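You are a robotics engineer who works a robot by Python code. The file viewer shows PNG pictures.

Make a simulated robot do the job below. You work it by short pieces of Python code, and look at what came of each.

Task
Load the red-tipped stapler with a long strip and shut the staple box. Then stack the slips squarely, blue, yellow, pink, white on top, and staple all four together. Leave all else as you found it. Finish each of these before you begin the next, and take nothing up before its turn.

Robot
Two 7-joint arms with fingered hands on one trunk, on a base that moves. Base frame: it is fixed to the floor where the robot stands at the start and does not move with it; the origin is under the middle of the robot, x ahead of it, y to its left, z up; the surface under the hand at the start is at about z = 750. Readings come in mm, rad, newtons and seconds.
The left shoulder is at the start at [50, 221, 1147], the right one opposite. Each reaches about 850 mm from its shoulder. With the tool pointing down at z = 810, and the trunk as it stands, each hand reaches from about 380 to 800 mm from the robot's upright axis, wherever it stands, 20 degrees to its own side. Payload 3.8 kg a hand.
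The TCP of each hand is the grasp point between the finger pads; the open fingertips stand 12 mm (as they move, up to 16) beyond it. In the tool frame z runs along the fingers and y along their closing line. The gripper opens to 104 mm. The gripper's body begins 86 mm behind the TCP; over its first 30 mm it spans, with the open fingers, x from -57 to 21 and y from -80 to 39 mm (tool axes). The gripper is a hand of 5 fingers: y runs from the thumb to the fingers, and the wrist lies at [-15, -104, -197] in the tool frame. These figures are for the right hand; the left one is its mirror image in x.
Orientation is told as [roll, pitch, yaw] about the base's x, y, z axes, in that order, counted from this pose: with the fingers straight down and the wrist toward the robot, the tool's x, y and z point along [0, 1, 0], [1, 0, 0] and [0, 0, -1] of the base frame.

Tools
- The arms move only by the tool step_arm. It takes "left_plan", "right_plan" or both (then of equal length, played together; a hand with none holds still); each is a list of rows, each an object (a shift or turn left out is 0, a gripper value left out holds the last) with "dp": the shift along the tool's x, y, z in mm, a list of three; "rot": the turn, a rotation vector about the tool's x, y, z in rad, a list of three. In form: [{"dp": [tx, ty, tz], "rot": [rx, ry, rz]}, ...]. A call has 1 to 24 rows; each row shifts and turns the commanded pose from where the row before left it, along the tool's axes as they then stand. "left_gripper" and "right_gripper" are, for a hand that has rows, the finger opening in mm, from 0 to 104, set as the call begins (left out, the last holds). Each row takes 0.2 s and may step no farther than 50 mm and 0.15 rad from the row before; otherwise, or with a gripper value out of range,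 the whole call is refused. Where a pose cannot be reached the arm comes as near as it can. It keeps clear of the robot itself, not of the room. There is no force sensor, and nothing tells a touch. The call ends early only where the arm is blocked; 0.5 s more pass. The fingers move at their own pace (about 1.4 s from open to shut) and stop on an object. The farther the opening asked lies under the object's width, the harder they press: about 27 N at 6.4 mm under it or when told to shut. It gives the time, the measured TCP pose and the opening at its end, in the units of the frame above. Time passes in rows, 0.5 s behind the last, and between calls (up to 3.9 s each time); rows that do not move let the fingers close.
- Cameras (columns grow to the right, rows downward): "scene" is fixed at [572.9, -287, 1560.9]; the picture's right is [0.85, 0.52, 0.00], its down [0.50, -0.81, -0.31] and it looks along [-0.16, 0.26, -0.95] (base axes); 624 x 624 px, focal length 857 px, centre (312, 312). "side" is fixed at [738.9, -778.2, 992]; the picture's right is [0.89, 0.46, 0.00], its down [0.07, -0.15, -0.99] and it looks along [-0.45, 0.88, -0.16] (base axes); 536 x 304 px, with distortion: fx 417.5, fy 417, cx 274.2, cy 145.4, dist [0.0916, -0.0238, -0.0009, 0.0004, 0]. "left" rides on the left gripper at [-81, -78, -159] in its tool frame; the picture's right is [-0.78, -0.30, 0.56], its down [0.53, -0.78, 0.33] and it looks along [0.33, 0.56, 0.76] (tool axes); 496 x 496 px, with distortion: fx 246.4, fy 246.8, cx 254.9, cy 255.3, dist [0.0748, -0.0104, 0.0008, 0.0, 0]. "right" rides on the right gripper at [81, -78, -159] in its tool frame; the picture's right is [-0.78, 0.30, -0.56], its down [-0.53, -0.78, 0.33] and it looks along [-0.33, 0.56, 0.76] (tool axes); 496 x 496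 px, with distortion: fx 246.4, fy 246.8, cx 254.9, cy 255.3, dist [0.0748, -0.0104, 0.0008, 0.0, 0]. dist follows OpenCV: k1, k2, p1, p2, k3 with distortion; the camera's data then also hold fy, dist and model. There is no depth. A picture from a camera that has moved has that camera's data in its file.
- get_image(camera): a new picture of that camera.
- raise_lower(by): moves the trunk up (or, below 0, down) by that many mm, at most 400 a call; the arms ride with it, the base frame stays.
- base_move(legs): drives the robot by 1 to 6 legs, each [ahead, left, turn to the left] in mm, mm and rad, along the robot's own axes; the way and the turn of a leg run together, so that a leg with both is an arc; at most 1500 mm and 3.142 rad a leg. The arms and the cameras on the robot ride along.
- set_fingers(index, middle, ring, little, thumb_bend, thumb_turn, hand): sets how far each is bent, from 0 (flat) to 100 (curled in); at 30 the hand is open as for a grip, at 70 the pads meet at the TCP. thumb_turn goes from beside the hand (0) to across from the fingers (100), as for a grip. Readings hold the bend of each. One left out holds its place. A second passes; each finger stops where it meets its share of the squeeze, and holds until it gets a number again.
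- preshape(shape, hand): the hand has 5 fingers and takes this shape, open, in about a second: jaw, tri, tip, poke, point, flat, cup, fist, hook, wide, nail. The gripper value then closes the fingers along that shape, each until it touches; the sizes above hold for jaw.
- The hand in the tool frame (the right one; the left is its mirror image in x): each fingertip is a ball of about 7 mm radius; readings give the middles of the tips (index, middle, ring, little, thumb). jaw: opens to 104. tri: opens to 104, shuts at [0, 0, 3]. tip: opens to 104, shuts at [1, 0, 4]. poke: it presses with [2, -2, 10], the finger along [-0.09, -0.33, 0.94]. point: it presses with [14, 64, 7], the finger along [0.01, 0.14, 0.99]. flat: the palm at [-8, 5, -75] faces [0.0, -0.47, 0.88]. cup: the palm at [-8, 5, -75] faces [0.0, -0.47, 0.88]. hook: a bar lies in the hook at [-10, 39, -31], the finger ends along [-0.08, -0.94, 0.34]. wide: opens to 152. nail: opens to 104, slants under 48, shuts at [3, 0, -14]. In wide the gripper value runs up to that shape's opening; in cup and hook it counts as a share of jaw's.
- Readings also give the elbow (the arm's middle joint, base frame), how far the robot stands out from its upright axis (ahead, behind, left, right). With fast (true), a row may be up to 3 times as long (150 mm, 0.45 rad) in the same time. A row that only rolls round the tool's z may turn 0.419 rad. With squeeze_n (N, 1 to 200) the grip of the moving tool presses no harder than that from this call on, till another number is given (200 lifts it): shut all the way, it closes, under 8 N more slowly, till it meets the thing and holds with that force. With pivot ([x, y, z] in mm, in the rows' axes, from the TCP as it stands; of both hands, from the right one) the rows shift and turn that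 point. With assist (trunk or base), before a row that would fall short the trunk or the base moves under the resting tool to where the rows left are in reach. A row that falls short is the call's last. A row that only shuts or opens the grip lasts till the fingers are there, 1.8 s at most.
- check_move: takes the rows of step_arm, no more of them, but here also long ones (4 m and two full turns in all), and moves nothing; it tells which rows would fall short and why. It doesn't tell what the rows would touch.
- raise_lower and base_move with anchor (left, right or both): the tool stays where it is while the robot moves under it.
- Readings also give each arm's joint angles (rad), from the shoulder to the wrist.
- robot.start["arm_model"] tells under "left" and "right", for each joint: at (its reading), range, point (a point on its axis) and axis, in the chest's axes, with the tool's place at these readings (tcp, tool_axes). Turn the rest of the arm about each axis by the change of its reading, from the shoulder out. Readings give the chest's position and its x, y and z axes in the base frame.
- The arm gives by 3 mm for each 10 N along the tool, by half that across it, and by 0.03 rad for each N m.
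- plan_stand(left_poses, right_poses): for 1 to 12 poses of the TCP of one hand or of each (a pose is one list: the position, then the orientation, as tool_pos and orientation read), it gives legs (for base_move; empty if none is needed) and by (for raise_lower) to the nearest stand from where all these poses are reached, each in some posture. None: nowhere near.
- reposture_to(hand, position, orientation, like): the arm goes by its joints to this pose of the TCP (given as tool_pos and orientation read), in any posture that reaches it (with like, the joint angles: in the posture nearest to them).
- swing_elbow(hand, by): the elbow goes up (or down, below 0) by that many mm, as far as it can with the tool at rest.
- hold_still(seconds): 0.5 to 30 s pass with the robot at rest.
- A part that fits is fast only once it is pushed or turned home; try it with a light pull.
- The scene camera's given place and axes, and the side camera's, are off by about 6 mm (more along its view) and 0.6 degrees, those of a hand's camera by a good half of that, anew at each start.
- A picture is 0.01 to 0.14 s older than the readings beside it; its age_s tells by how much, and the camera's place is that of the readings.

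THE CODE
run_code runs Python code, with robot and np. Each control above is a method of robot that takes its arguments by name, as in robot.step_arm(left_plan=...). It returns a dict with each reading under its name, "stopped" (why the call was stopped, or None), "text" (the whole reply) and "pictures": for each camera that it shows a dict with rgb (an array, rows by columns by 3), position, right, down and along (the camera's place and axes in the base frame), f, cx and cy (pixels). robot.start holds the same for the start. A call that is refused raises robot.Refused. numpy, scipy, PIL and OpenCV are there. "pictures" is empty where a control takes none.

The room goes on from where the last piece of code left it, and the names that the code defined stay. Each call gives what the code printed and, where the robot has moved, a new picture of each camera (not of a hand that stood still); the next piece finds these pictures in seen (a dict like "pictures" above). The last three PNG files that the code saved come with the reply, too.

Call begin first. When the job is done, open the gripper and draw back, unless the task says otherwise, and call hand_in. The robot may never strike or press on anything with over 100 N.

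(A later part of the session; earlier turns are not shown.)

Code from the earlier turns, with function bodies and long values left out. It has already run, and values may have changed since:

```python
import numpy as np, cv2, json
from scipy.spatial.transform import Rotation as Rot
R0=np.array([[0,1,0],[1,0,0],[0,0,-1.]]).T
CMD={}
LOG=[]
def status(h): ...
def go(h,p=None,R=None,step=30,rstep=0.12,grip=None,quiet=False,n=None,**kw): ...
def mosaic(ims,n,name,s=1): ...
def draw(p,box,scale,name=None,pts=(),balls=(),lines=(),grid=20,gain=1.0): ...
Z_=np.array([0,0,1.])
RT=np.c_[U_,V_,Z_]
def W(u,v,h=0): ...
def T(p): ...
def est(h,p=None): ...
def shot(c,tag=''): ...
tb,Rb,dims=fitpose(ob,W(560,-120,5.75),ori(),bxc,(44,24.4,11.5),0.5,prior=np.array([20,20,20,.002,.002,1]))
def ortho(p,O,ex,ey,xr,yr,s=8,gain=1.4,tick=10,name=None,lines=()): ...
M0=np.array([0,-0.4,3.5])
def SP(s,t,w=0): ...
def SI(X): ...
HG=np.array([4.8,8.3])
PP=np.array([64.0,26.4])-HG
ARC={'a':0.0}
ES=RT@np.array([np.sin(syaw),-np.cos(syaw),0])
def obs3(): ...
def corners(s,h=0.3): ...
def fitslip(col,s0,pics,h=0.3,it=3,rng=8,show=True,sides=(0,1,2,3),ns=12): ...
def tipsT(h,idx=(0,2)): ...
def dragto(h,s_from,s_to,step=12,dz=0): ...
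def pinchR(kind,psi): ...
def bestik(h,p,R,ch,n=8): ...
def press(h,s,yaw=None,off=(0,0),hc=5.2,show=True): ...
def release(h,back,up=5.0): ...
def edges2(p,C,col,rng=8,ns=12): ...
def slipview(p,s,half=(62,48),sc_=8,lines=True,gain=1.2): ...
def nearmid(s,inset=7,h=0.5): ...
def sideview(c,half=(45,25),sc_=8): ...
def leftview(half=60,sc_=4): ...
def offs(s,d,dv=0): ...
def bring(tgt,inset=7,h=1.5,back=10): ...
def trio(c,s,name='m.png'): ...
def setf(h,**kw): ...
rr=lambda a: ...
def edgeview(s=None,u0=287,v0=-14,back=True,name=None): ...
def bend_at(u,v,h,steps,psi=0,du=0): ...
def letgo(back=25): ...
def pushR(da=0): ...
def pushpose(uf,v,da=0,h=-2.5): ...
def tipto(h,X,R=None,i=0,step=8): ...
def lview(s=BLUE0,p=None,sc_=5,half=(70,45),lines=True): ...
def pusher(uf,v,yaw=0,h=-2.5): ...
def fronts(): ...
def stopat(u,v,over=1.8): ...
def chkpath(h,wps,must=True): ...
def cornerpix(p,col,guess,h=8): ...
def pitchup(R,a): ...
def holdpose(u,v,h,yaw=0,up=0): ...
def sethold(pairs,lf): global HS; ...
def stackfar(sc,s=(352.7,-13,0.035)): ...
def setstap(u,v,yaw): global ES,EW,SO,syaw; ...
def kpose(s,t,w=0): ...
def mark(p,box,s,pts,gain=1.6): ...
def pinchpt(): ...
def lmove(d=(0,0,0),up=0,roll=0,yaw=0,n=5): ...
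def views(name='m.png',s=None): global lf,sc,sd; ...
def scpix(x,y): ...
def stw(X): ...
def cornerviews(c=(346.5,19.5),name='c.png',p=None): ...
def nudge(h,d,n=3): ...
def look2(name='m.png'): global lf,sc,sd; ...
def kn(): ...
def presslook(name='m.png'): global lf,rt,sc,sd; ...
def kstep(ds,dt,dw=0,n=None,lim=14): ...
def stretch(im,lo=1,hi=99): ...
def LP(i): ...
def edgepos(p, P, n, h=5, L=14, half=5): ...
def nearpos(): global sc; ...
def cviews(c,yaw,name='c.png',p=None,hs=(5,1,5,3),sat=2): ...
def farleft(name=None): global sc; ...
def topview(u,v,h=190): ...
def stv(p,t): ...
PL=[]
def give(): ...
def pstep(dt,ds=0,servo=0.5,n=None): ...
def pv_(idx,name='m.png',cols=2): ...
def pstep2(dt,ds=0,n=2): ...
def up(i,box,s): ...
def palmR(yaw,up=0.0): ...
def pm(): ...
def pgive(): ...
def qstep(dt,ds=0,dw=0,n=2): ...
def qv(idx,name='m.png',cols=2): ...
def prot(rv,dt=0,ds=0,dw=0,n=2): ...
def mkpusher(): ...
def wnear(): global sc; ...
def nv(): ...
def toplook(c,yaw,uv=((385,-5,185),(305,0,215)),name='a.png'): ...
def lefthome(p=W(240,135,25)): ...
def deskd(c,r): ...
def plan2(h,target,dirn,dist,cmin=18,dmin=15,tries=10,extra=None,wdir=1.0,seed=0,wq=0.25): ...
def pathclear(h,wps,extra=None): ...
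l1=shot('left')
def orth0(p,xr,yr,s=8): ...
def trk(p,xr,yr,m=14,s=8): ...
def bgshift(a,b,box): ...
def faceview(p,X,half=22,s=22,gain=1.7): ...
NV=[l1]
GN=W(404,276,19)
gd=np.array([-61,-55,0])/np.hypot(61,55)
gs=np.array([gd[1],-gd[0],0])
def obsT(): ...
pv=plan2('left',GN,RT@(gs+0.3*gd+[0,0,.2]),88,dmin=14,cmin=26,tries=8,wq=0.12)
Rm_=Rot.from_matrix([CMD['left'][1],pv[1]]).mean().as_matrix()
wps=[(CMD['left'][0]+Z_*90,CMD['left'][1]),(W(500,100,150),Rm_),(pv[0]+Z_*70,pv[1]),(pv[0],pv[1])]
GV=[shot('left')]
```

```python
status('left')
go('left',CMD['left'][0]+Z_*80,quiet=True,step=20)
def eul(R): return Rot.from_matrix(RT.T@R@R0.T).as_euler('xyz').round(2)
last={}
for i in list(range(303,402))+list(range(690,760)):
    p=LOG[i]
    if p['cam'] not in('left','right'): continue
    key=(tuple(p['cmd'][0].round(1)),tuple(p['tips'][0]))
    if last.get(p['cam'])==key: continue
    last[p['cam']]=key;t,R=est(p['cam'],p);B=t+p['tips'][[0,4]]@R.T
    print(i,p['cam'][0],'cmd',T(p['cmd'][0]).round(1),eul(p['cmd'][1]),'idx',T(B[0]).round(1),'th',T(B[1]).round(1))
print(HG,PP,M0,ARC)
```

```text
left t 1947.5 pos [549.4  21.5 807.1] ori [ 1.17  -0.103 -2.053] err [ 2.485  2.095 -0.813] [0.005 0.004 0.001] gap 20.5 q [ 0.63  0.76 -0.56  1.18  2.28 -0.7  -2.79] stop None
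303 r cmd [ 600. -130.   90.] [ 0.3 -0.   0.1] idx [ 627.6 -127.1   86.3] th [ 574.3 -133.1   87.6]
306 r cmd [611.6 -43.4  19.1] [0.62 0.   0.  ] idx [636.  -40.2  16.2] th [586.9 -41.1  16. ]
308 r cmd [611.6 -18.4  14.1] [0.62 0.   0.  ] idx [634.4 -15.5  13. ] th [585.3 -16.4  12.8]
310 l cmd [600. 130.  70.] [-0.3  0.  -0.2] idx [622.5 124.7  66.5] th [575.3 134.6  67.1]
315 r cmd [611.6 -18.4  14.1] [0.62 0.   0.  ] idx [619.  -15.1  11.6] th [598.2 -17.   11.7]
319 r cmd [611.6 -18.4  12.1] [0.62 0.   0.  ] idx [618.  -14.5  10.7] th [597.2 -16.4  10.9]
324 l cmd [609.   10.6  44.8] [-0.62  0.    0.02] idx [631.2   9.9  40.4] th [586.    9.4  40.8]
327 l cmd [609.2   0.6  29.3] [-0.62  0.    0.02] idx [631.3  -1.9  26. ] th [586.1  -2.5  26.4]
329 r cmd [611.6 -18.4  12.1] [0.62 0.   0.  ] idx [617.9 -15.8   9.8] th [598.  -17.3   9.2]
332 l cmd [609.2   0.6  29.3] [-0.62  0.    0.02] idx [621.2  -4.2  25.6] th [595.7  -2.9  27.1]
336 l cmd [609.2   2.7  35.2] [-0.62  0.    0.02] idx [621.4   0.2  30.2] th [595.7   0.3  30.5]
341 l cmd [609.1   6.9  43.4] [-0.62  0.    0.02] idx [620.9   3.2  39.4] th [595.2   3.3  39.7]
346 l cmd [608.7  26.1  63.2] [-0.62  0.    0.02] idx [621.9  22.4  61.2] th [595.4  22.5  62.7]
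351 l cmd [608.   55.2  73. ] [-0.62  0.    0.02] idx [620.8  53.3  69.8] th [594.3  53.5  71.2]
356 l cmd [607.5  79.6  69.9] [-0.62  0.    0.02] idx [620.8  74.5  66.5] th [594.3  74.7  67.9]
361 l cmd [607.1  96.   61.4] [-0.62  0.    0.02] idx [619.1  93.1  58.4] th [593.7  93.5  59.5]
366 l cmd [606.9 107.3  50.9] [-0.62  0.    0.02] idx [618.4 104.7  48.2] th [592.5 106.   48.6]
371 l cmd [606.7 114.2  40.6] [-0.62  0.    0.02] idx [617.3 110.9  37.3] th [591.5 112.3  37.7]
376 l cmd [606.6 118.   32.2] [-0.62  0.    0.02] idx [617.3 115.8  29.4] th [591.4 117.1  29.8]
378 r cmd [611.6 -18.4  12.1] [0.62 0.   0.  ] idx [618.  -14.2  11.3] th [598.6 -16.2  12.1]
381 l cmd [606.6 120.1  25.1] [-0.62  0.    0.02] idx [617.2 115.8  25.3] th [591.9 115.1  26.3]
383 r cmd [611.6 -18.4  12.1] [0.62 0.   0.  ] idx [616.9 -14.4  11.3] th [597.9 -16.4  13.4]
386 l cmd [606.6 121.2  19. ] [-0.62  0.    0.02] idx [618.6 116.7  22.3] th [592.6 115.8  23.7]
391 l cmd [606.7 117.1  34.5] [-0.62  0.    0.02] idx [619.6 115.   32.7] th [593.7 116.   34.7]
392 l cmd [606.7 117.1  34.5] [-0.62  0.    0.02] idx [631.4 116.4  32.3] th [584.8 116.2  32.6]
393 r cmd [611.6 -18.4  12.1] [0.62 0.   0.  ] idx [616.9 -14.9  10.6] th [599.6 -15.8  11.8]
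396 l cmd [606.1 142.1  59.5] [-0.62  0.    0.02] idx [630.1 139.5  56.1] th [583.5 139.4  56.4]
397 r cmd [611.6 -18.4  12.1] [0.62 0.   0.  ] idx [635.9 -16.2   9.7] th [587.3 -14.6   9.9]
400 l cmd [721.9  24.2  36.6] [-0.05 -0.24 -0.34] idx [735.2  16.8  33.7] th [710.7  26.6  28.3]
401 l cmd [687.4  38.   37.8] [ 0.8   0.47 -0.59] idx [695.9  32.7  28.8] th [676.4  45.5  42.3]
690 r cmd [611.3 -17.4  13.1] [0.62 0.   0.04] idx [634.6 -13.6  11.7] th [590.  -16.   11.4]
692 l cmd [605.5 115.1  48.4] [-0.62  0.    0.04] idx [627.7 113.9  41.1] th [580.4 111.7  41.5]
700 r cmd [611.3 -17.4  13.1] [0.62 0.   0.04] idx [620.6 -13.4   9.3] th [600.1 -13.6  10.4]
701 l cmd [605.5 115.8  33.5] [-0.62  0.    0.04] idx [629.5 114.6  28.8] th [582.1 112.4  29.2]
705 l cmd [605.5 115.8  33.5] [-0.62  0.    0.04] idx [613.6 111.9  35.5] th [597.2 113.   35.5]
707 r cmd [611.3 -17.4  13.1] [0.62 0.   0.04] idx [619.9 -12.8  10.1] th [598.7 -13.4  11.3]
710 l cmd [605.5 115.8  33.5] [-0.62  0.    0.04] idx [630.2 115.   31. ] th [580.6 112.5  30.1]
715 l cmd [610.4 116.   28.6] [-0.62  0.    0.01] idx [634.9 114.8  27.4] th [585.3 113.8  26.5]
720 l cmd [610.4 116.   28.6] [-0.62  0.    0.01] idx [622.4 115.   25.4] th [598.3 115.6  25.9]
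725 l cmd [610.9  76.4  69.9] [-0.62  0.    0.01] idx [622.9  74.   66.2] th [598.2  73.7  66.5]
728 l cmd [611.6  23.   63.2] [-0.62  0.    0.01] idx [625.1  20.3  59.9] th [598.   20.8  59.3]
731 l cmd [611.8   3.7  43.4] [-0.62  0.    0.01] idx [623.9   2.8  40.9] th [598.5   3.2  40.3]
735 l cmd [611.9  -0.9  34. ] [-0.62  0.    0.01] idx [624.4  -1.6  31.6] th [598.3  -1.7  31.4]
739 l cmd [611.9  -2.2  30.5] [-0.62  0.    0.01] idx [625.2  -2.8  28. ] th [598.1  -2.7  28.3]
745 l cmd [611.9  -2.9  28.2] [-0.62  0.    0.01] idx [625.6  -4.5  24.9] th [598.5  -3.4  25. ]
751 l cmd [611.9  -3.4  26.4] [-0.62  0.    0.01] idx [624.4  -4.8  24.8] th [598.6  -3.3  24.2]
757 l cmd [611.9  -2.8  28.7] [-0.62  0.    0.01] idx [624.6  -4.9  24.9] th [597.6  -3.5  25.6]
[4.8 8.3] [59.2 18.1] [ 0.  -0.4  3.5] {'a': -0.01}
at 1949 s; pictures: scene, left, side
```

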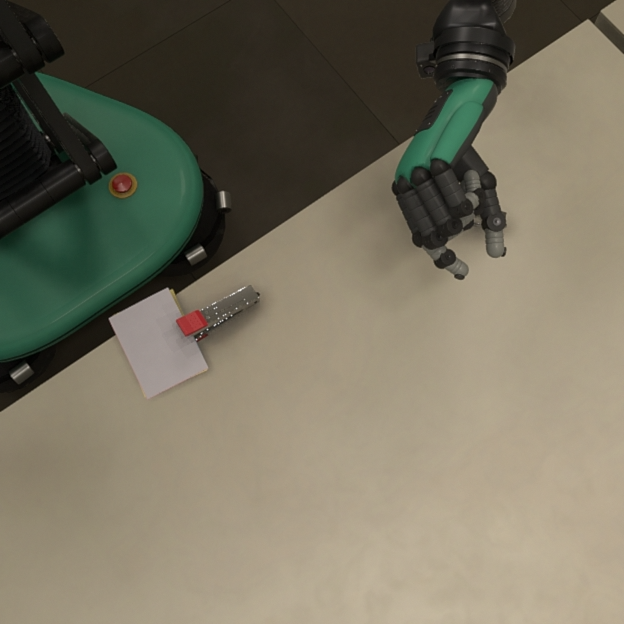

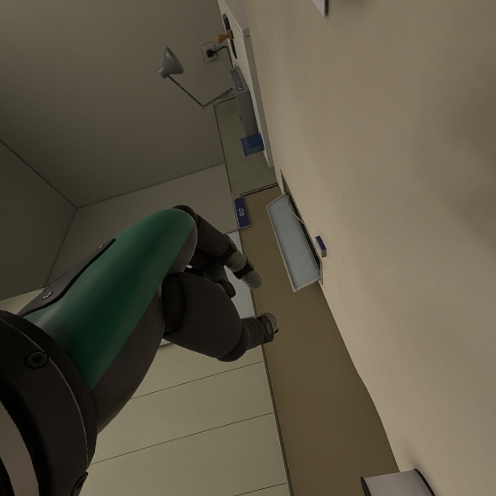

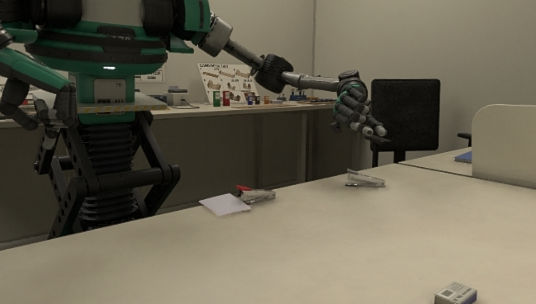

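```python
ids=[i for i in range(400,600) if LOG[i]['cam']=='left']
ims=[]
for i in ids[::max(1,len(ids)//24)][:24]:
    im=draw(LOG[i],(160,130,496,466),1.0,grid=0,gain=1.3);cv2.putText(im,str(i),(5,20),0,0.7,(255,255,0),2);ims.append(im)
mosaic(ims,6,'a.png')
ims=[]
for i in range(236,242):
    if LOG[i]['cam']=='left':
        im=draw(LOG[i],(0,0,496,496),1.3,grid=0,gain=1.3);cv2.putText(im,str(i),(5,20),0,0.7,(255,255,0),2);ims.append(im)
mosaic(ims,3,'b.png');print(dims)
```

```text
[43.933 24.306 11.432]
at 1949 s; pictures: b.png
```

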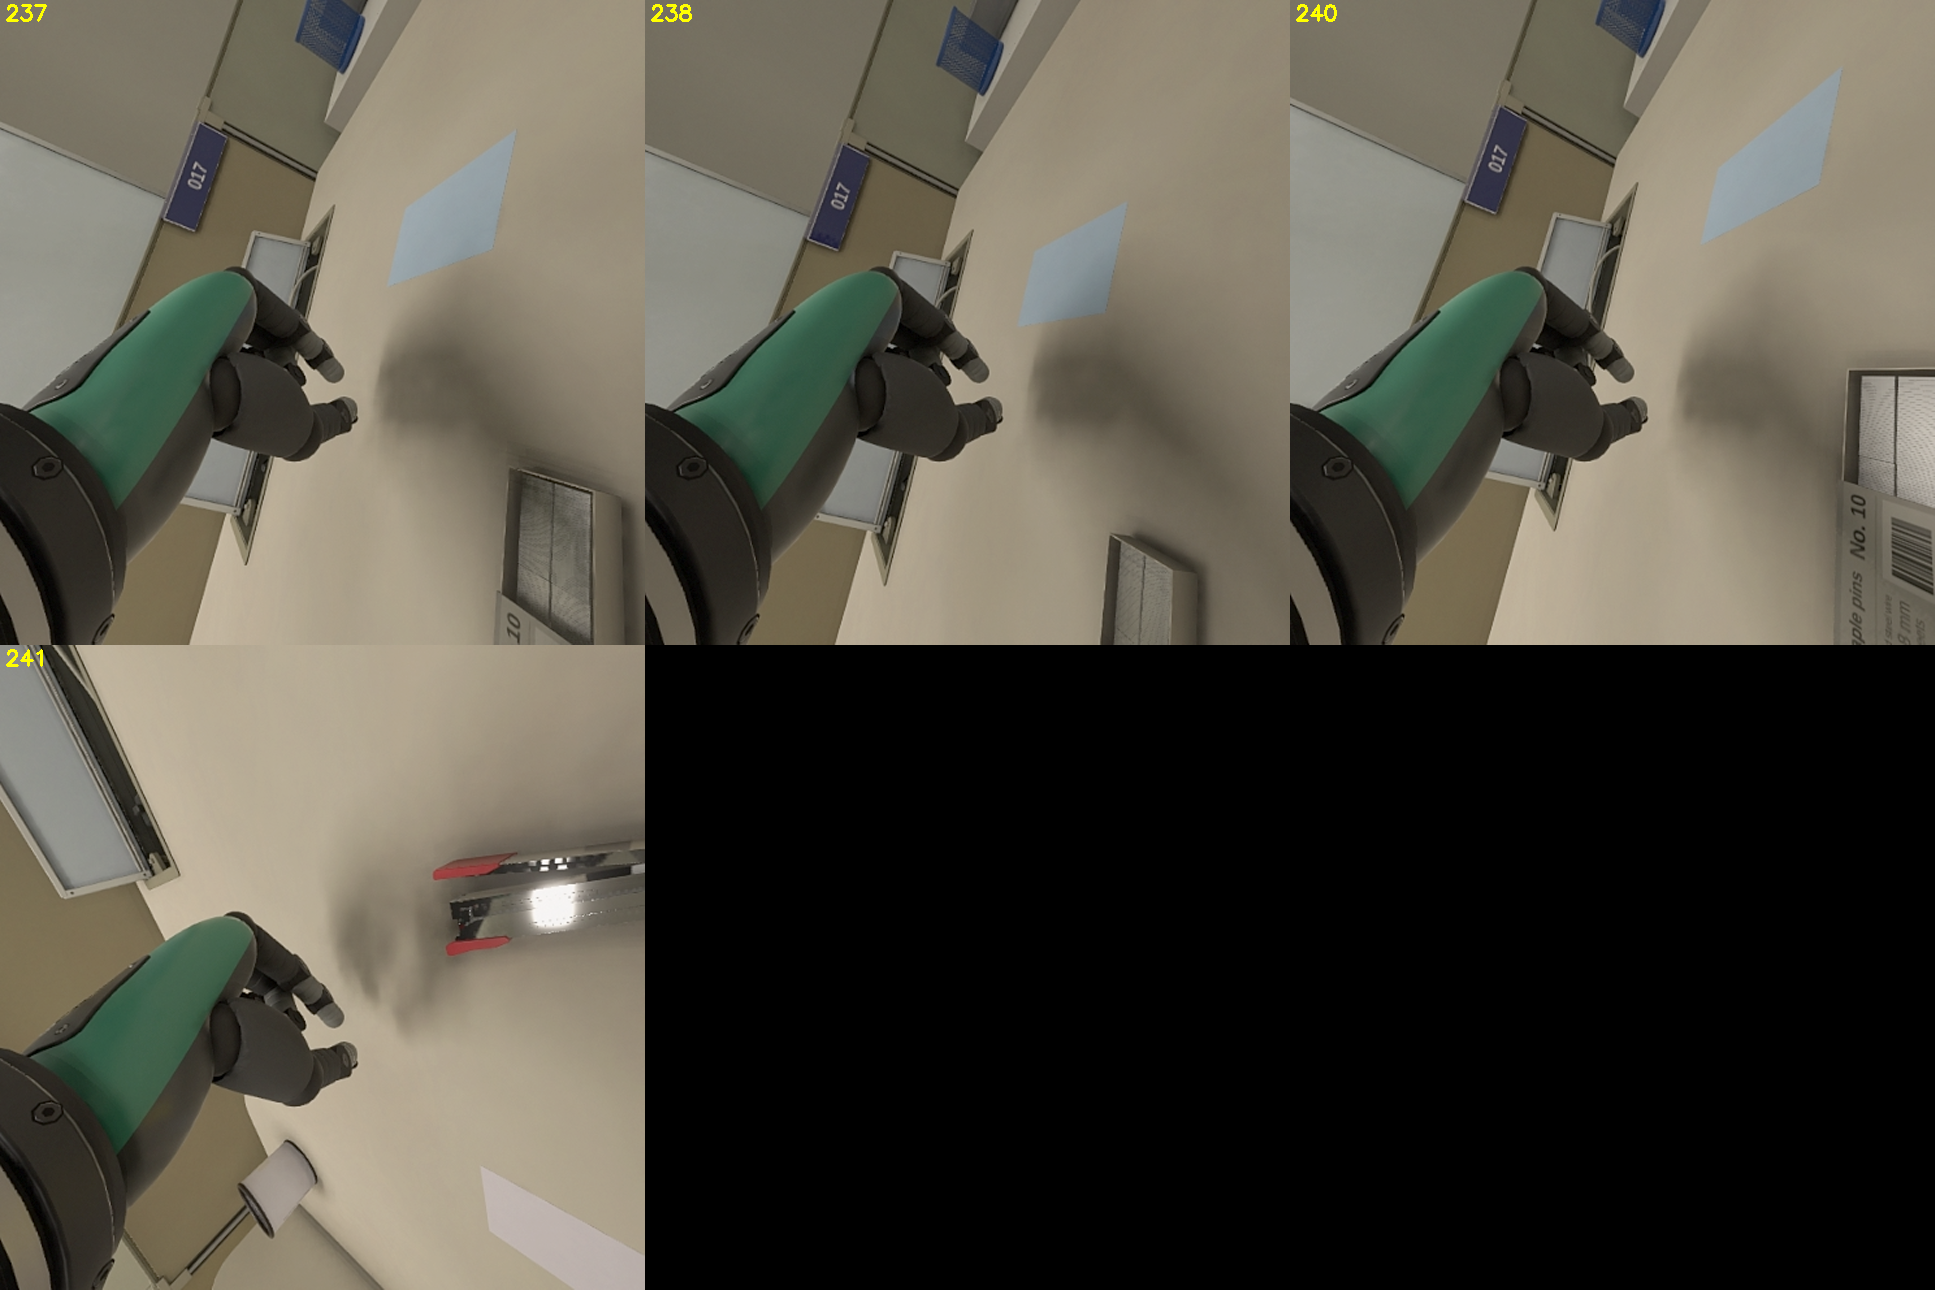

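```python
ids=[i for i in range(400,600) if LOG[i]['cam']=='left'];print(ids)
ims=[]
for i in ids[::max(1,len(ids)//20)][:25]:
    im=draw(LOG[i],(160,130,496,466),1.0,grid=0,gain=1.3);cv2.putText(im,str(i),(5,20),0,0.7,(255,255,0),2);ims.append(im)
mosaic(ims,5,'d.png')
mosaic([draw(LOG[240],(400,270,496,400),7,grid=0,gain=1.2),draw(LOG[237],(375,345,490,496),6,grid=0,gain=1.4)],2,'e.png')
```

```text
[400, 401, 402, 406, 407, 408, 409, 410, 411, 412, 413, 417, 418, 420, 421, 427, 428, 436, 440, 444, 450, 451, 452, 454, 458, 459, 461, 462, 463, 465, 468, 470, 473, 475, 478, 479, 480, 481, 487, 491, 492, 493, 494, 498, 499, 500, 501, 502, 504, 508, 509, 510, 514, 515, 516, 517, 518, 519, 523, 527, 528, 529, 530, 531, 532, 537, 541, 542, 543, 547, 548, 549, 551, 552, 554, 555, 556, 557, 559, 560, 561, 563, 564, 565, 566, 567, 571, 572, 579, 581, 593, 595]
at 1949 s; pictures: d.png, e.png
```

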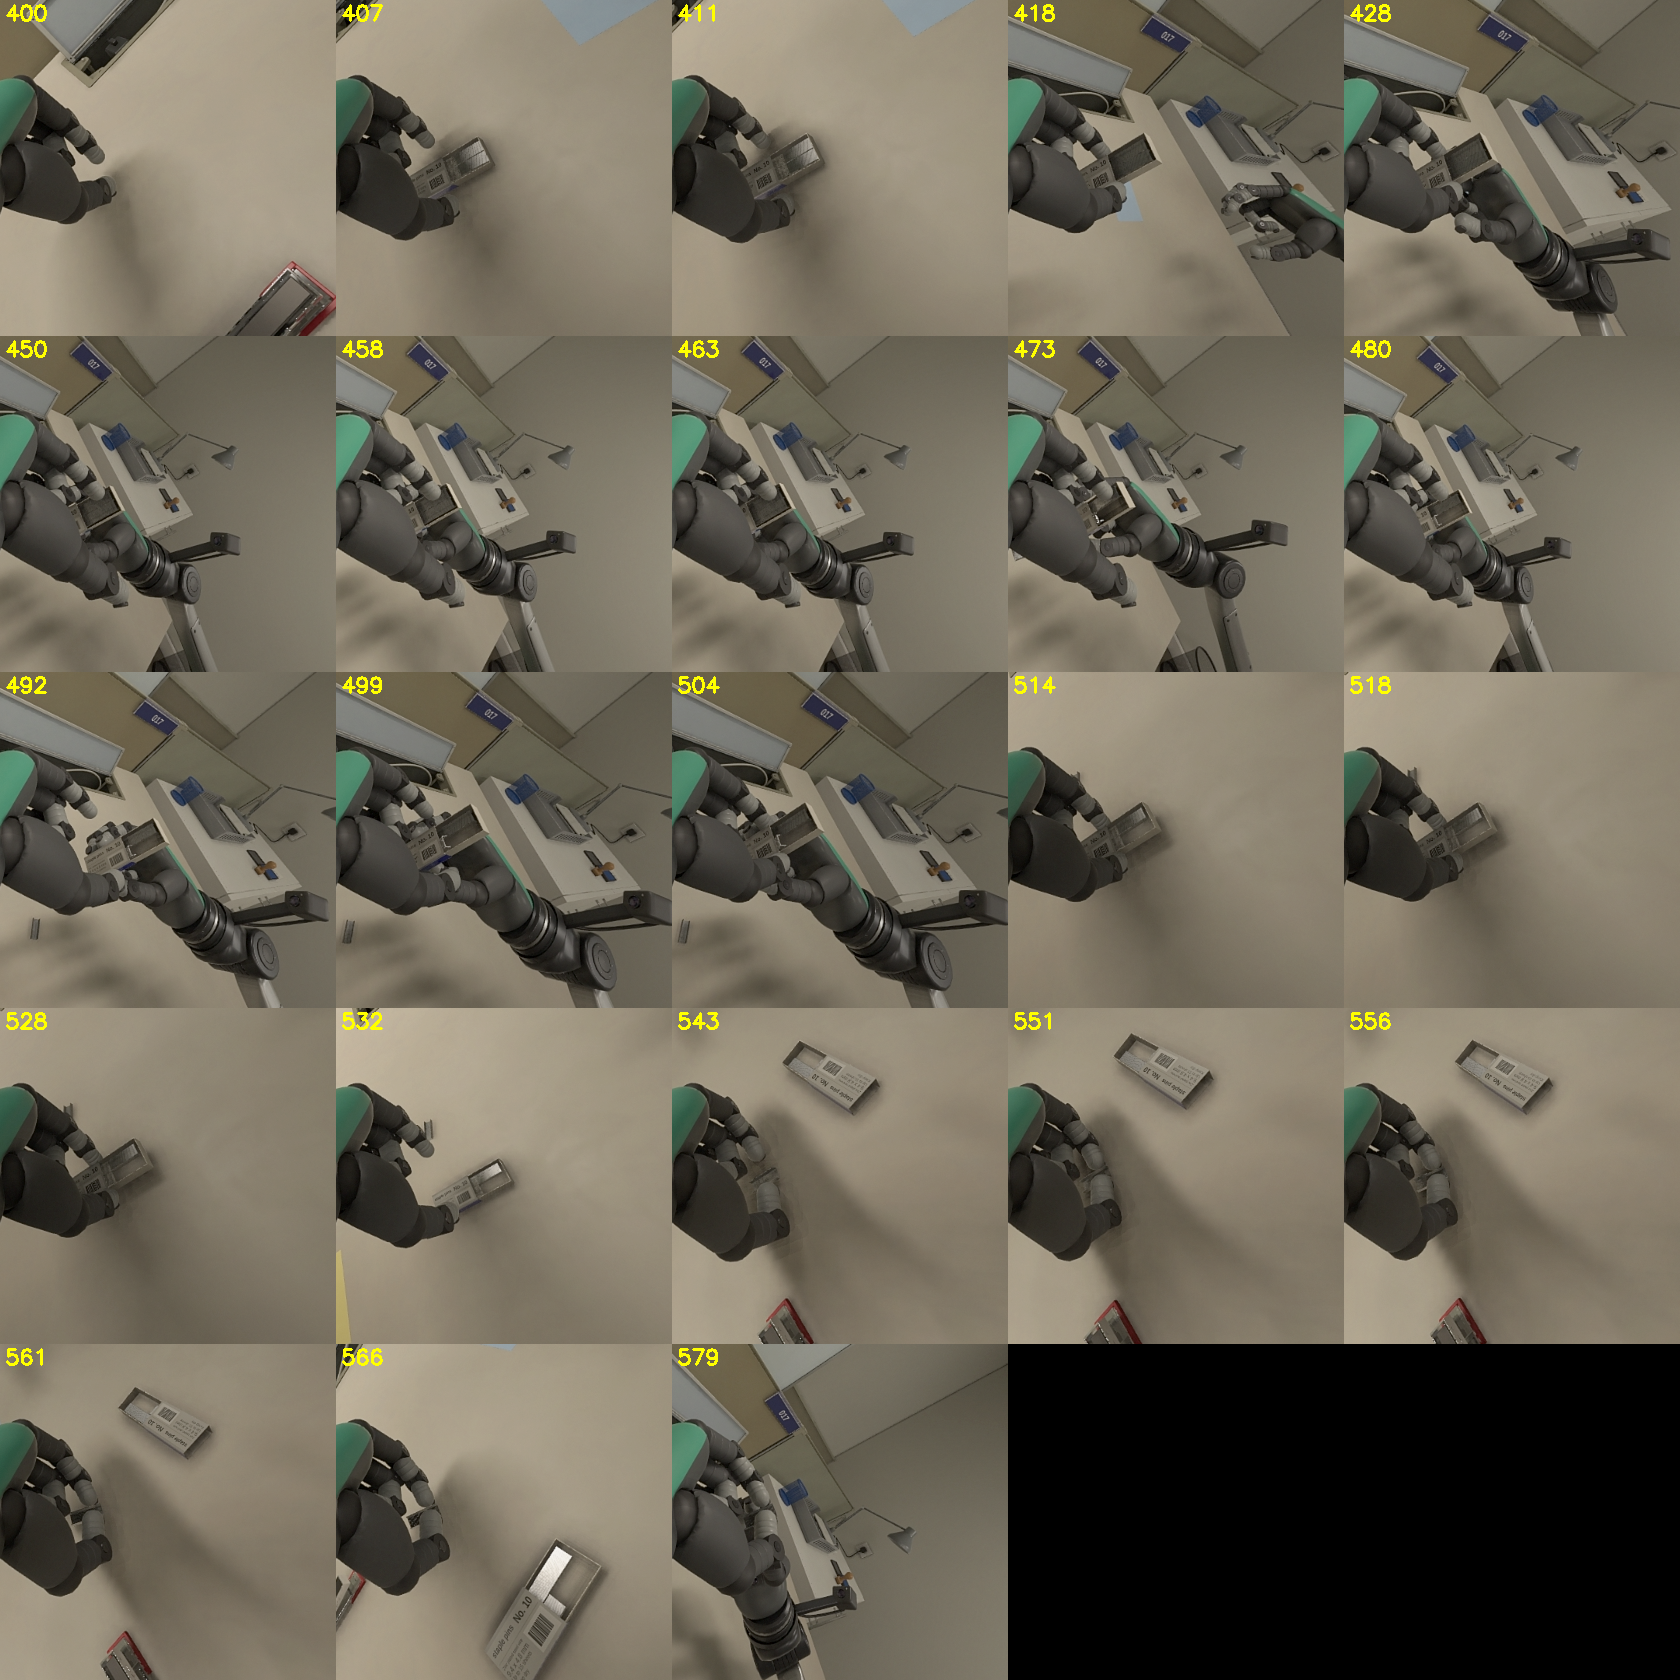

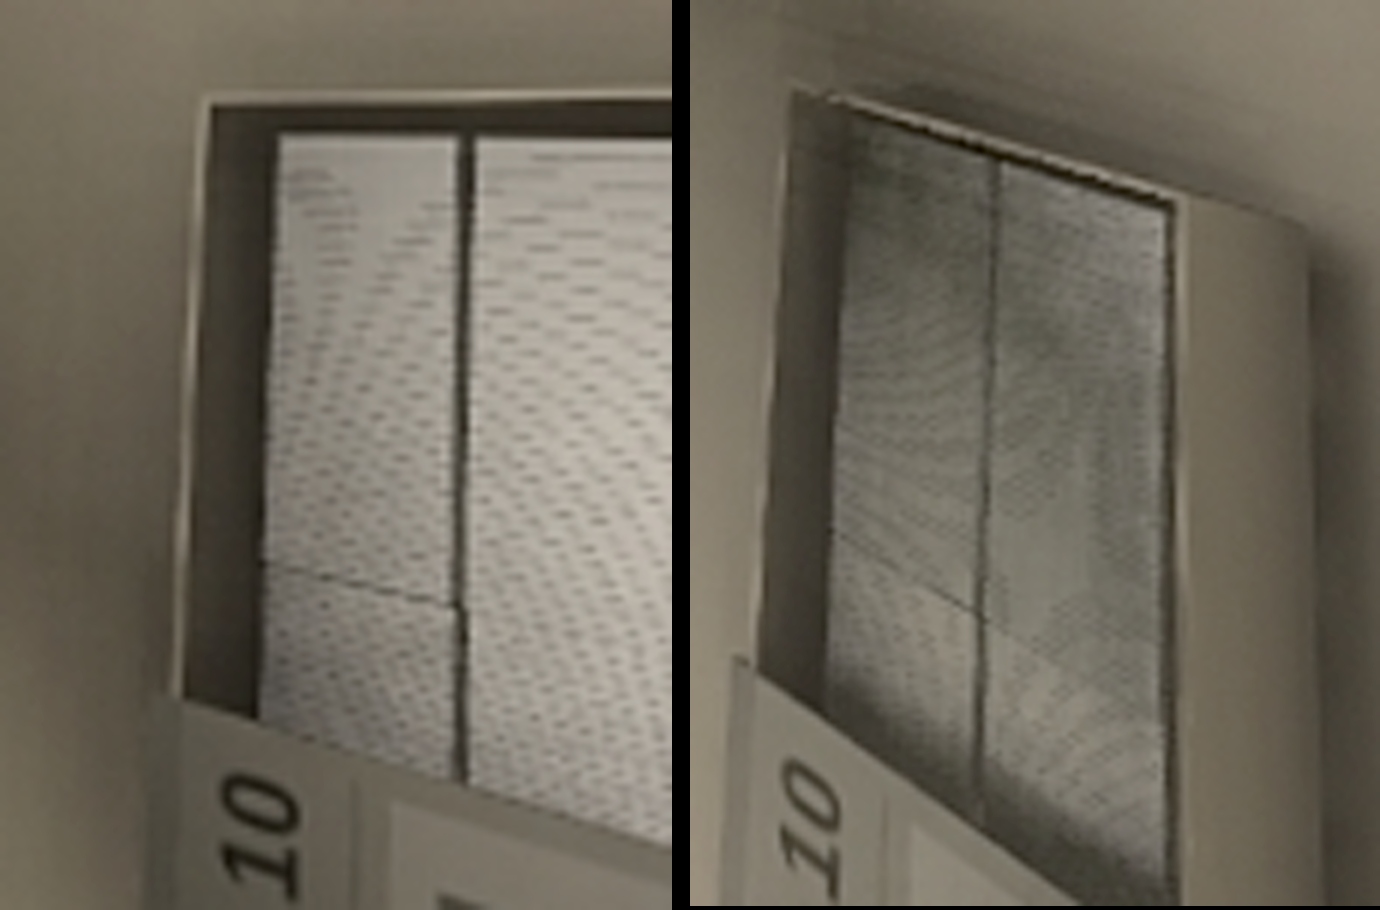

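```python
mosaic([draw(LOG[400],(380,380,496,496),7,grid=0,gain=1.4),draw(LOG[401],(0,0,496,496),1.64,grid=0,gain=1.4)],2,'d.png')
ims=[]
for i in(680,683,686):
    im=draw(LOG[i],(330,250,496,496),3.6,grid=0,gain=1.4);cv2.putText(im,str(i),(5,20),0,0.7,(255,255,0),2);ims.append(im)
mosaic(ims,3,'e.png')
mosaic([draw(LOG[i],(240,265,330,345),9,grid=0,gain=1.4) for i in(728,731)],2,'f.png')
```

```text
at 1949 s; pictures: d.png, e.png, f.png
```

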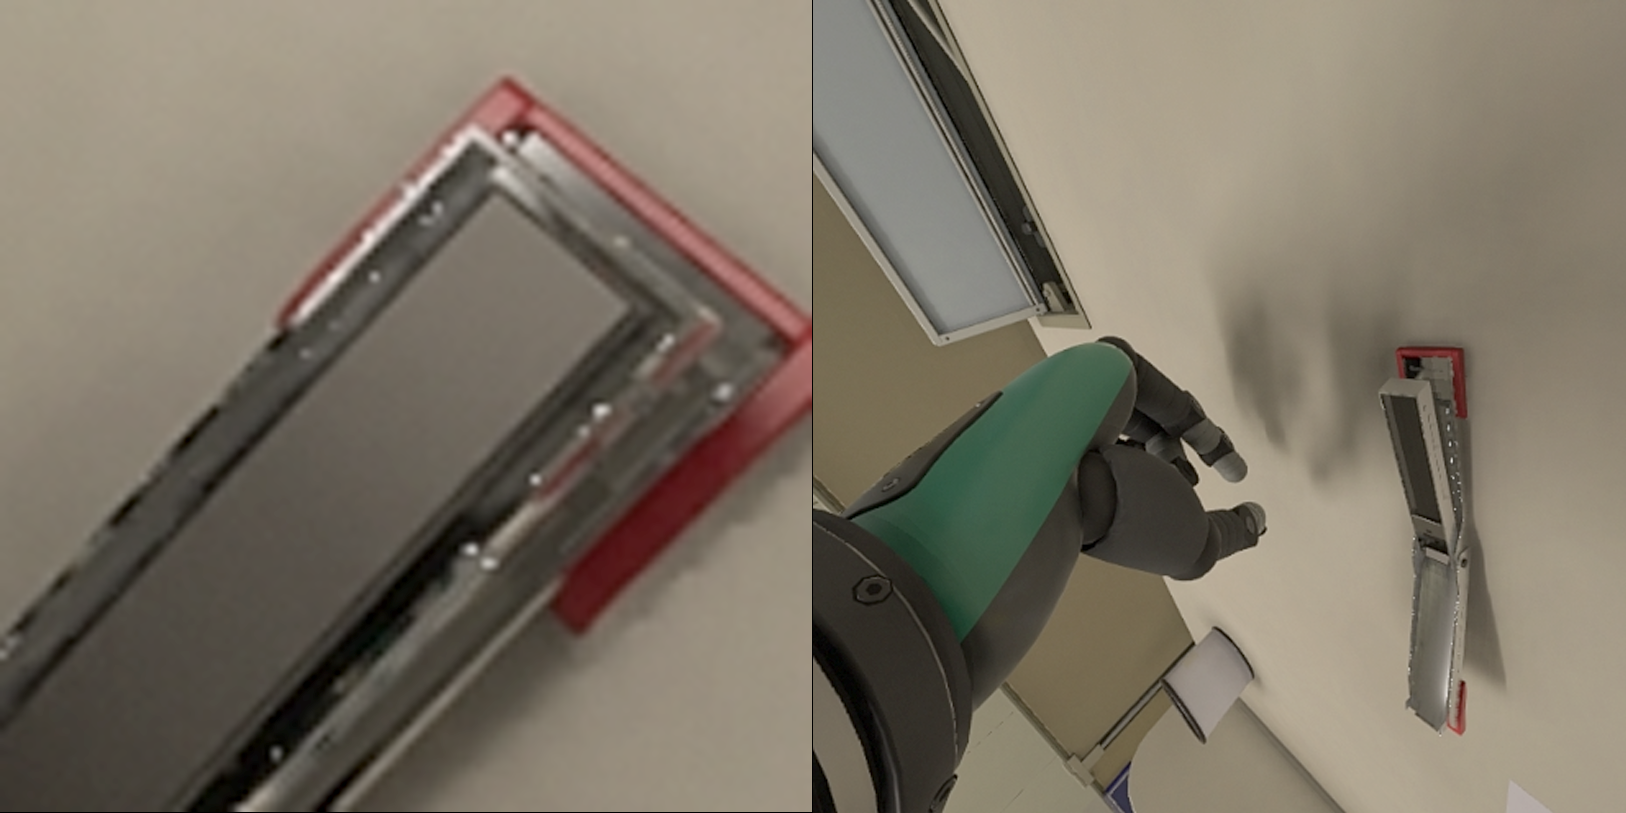

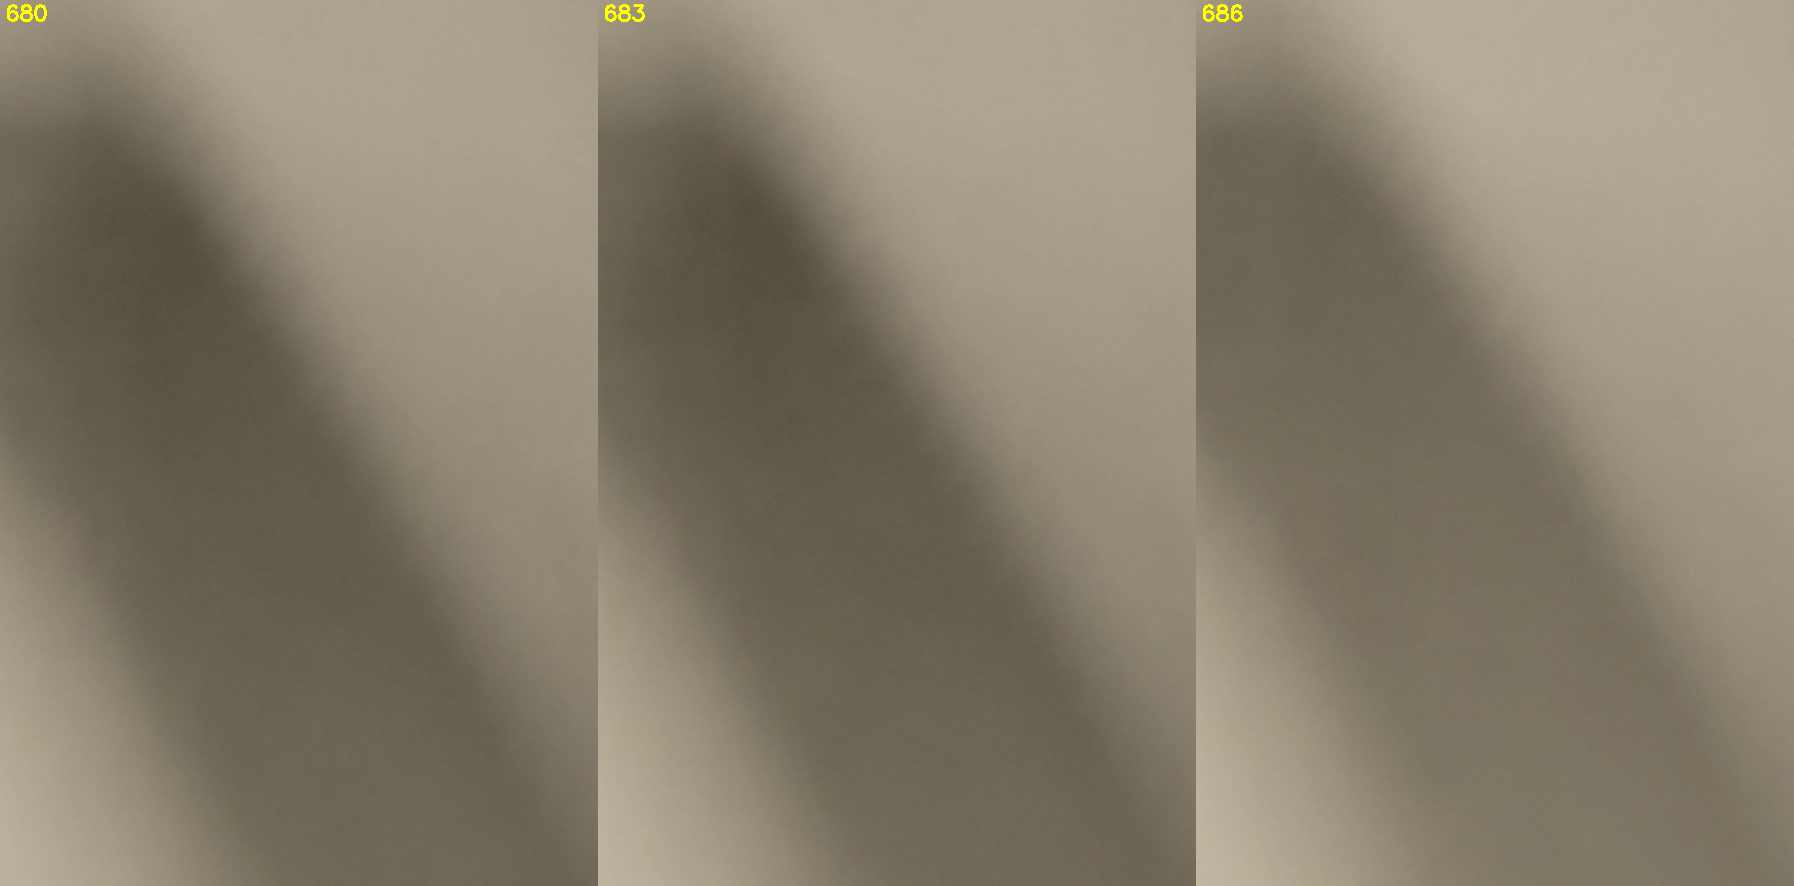

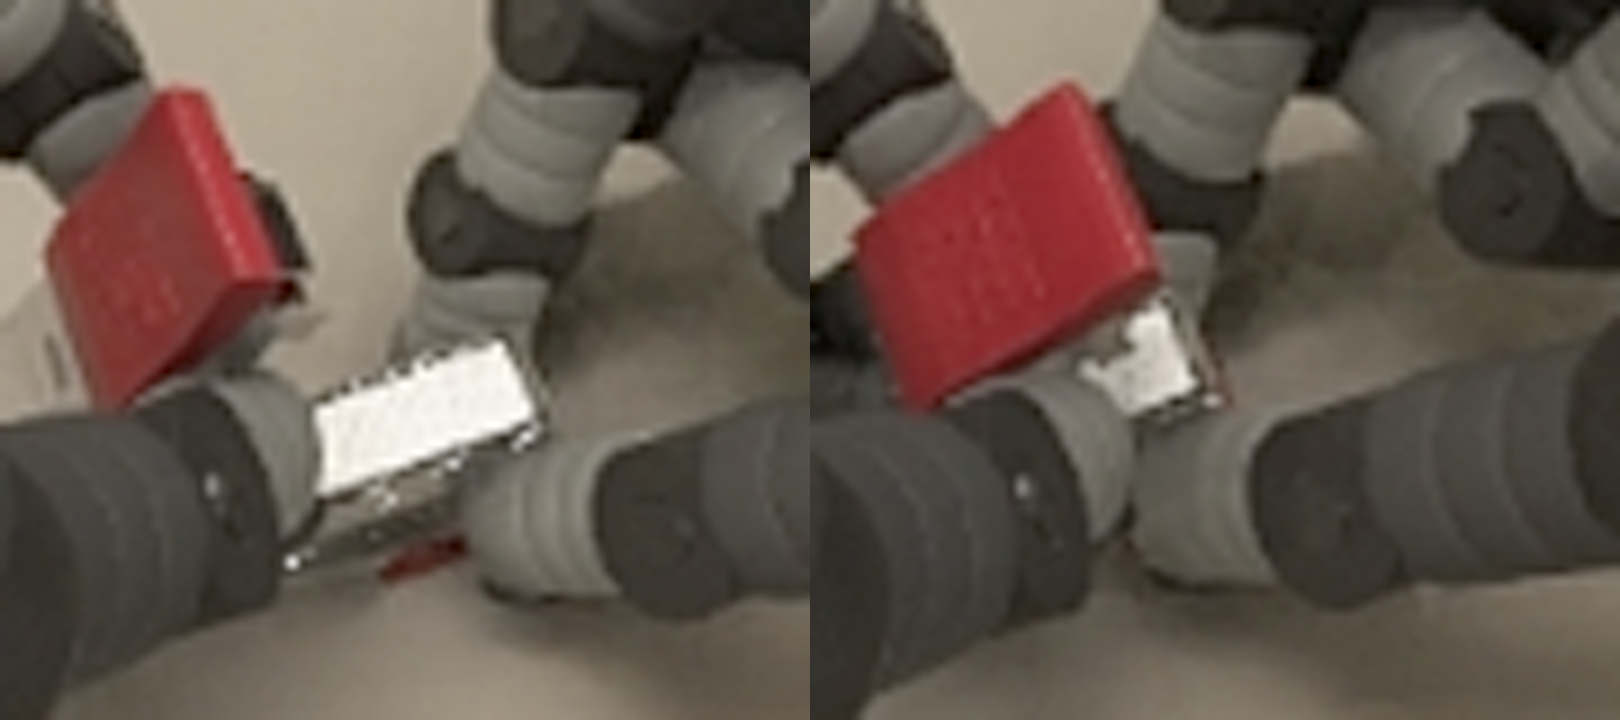

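```python
print([(i,LOG[i]['cam'][:2]) for i in range(1710,1770)])
ims=[]
for i in [1621,1713,1722,1740,1746,1748,1751,1754,1757,1762,1767]:
    im=draw(LOG[i],(95,265,275,425),2.6,grid=0,gain=1.2);cv2.putText(im,str(i),(5,20),0,0.7,(255,255,0),2);ims.append(im)
mosaic(ims,4,'d.png')
ims=[]
for i in range(1712,1770):
    if LOG[i]['cam']=='left':
        im=draw(LOG[i],(0,0,496,496),0.8,grid=0,gain=1.2);cv2.putText(im,str(i),(5,20),0,0.7,(255,255,0),2);ims.append(im)
mosaic(ims,5,'e.png')
```

```text
[(1710, 'ri'), (1711, 'ri'), (1712, 'ri'), (1713, 'sc'), (1714, 'le'), (1715, 'ri'), (1716, 'ri'), (1717, 'ri'), (1718, 'ri'), (1719, 'ri'), (1720, 'ri'), (1721, 'ri'), (1722, 'sc'), (1723, 'le'), (1724, 'ri'), (1725, 'ri'), (1726, 'ri'), (1727, 'ri'), (1728, 'ri'), (1729, 'ri'), (1730, 'ri'), (1731, 'ri'), (1732, 'ri'), (1733, 'ri'), (1734, 'ri'), (1735, 'le'), (1736, 'ri'), (1737, 'si'), (1738, 'le'), (1739, 'ri'), (1740, 'sc'), (1741, 'le'), (1742, 'le'), (1743, 'le'), (1744, 'le'), (1745, 'le'), (1746, 'sc'), (1747, 'le'), (1748, 'sc'), (1749, 'le'), (1750, 'le'), (1751, 'sc'), (1752, 'le'), (1753, 'le'), (1754, 'sc'), (1755, 'le'), (1756, 'le'), (1757, 'sc'), (1758, 'le'), (1759, 'ri'), (1760, 'si'), (1761, 'le'), (1762, 'sc'), (1763, 'le'), (1764, 'le'), (1765, 'ri'), (1766, 'ri'), (1767, 'sc'), (1768, 'le'), (1769, 'le')]
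at 1949 s; pictures: d.png, e.png
```

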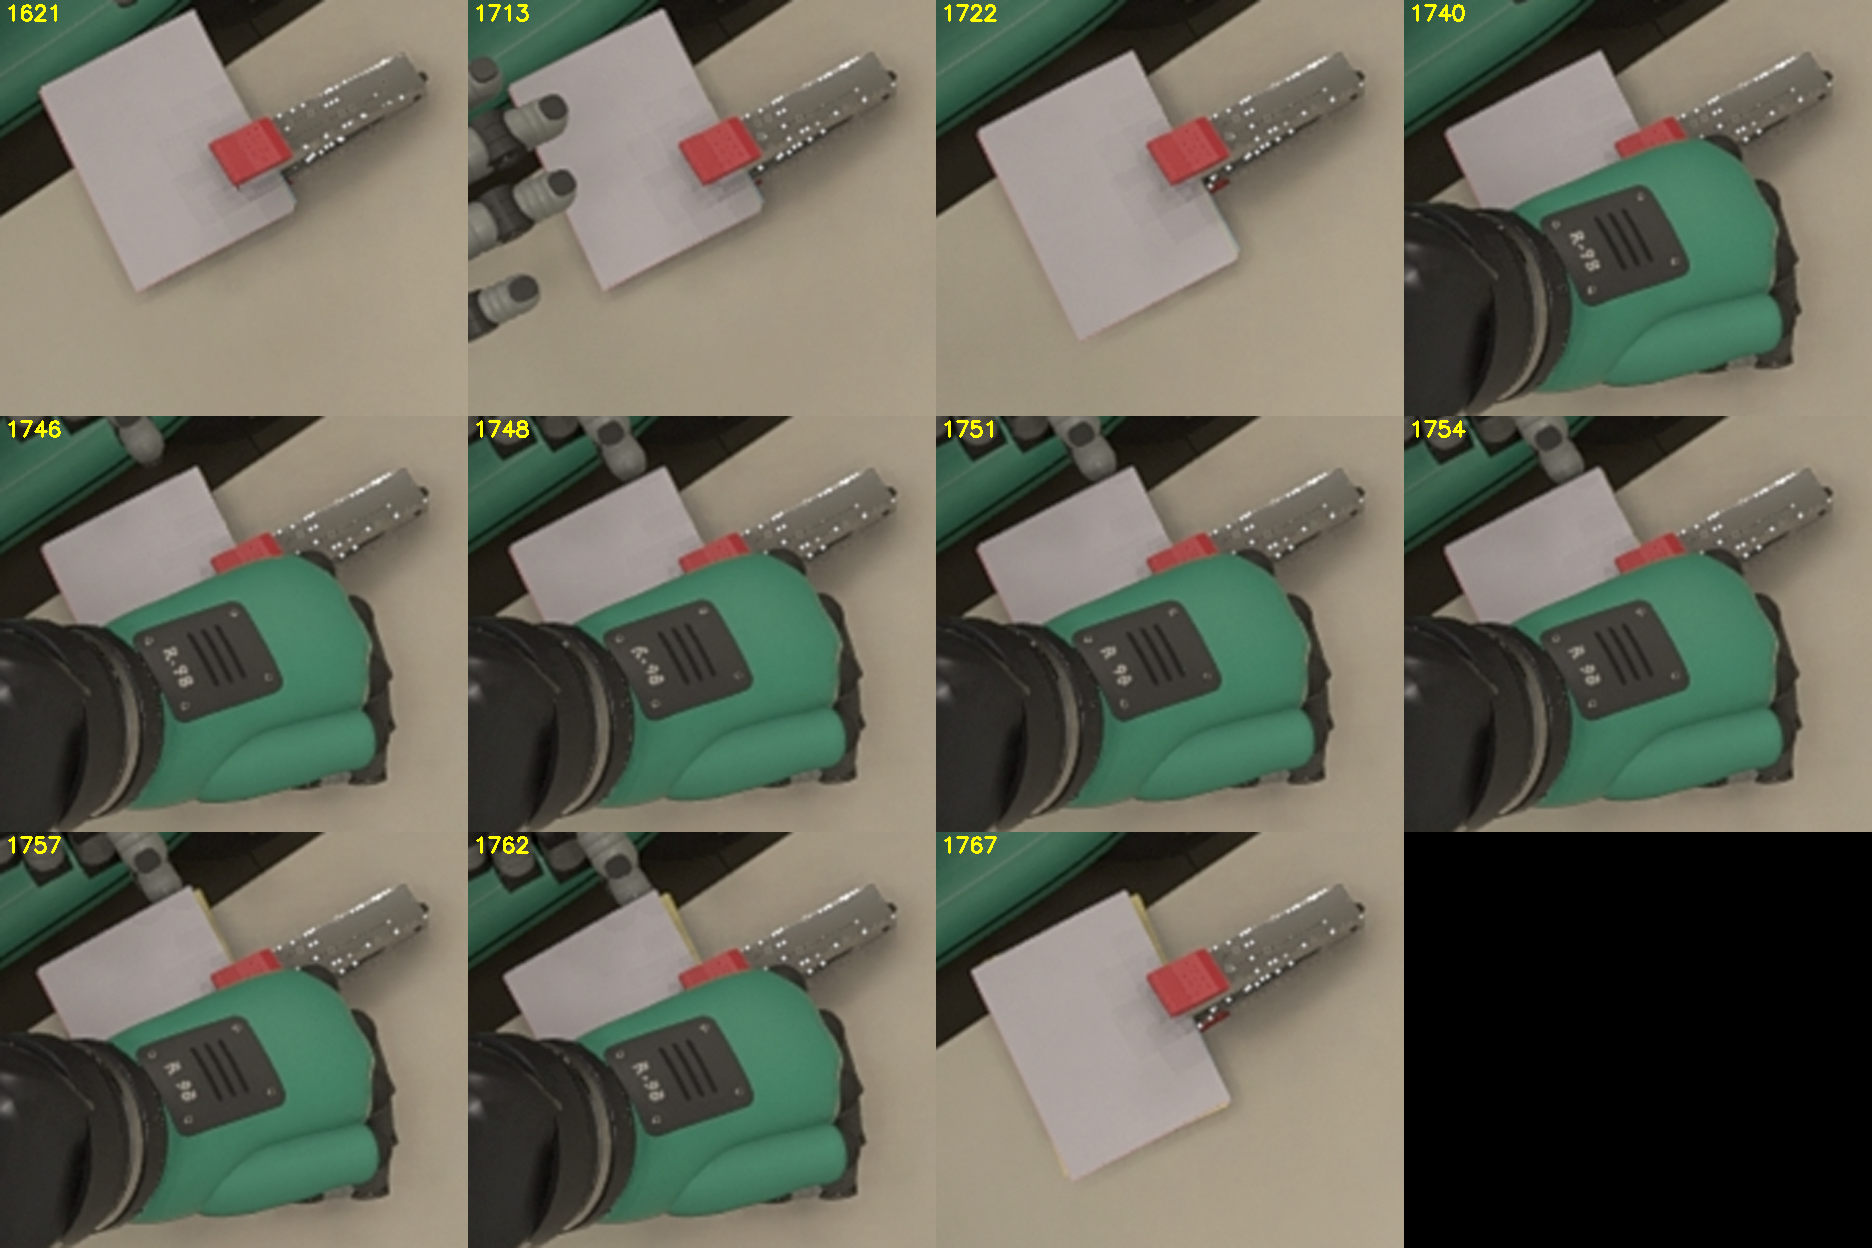

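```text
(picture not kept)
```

```python
PADO=np.array([(57.5,28.3),(59,26.7),(79.7,30.8),(82.3,32.8),(82,36.5),(80.5,37),(72,33.6),(61.5,31.2),(57.5,28.3)])
# outline was read in the plane w=-6; bring it to the pad's true near face w=-8.3
cs=SI(l1['position']);print(cs)
def toplane(P,w0,w1): 
    k=(w1-cs[2])/(w0-cs[2]);return cs[:2]+(P-cs[:2])*k
PAD=toplane(PADO,-6,-8.3)
MAG=toplane(np.array([(30,8.3),(80.3,14.3),(79.5,21),(72,20.6)]),-6,-5.2)
def rot2(P,a,H=np.array([5.3,8.6])):
    c,s=np.cos(a),np.sin(a);return (P-H)@np.array([[c,s],[-s,c]])+H
def ov(p,a,m,off=(0,0)):
    o=np.array(off)
    im=ortho(p,SP(0,0,-8.3),ES,Z_,(-6,90),(-3,42),s=10,gain=1.8,tick=10)
    im2=ortho(p,SP(0,0,-8.3),ES,Z_,(-6,90),(-3,42),s=10,gain=1.8,tick=10,lines=[rot2(PAD,a)+o,rot2(MAG,m)+o,np.array([(4.3,8.6),(6.3,8.6)])+o])
    return [im,im2]
mosaic(ov(PL[33],0,0,(-0.8,0.3))+ov(PL[42],-0.14,-0.11,(-1.2,0.3))+ov(PL[50],-0.2,-0.11,(-0.3,0.8)),2,'d.png')
```

```text
[ 56.1  18.9 -89. ]
at 1949 s; pictures: d.png
```

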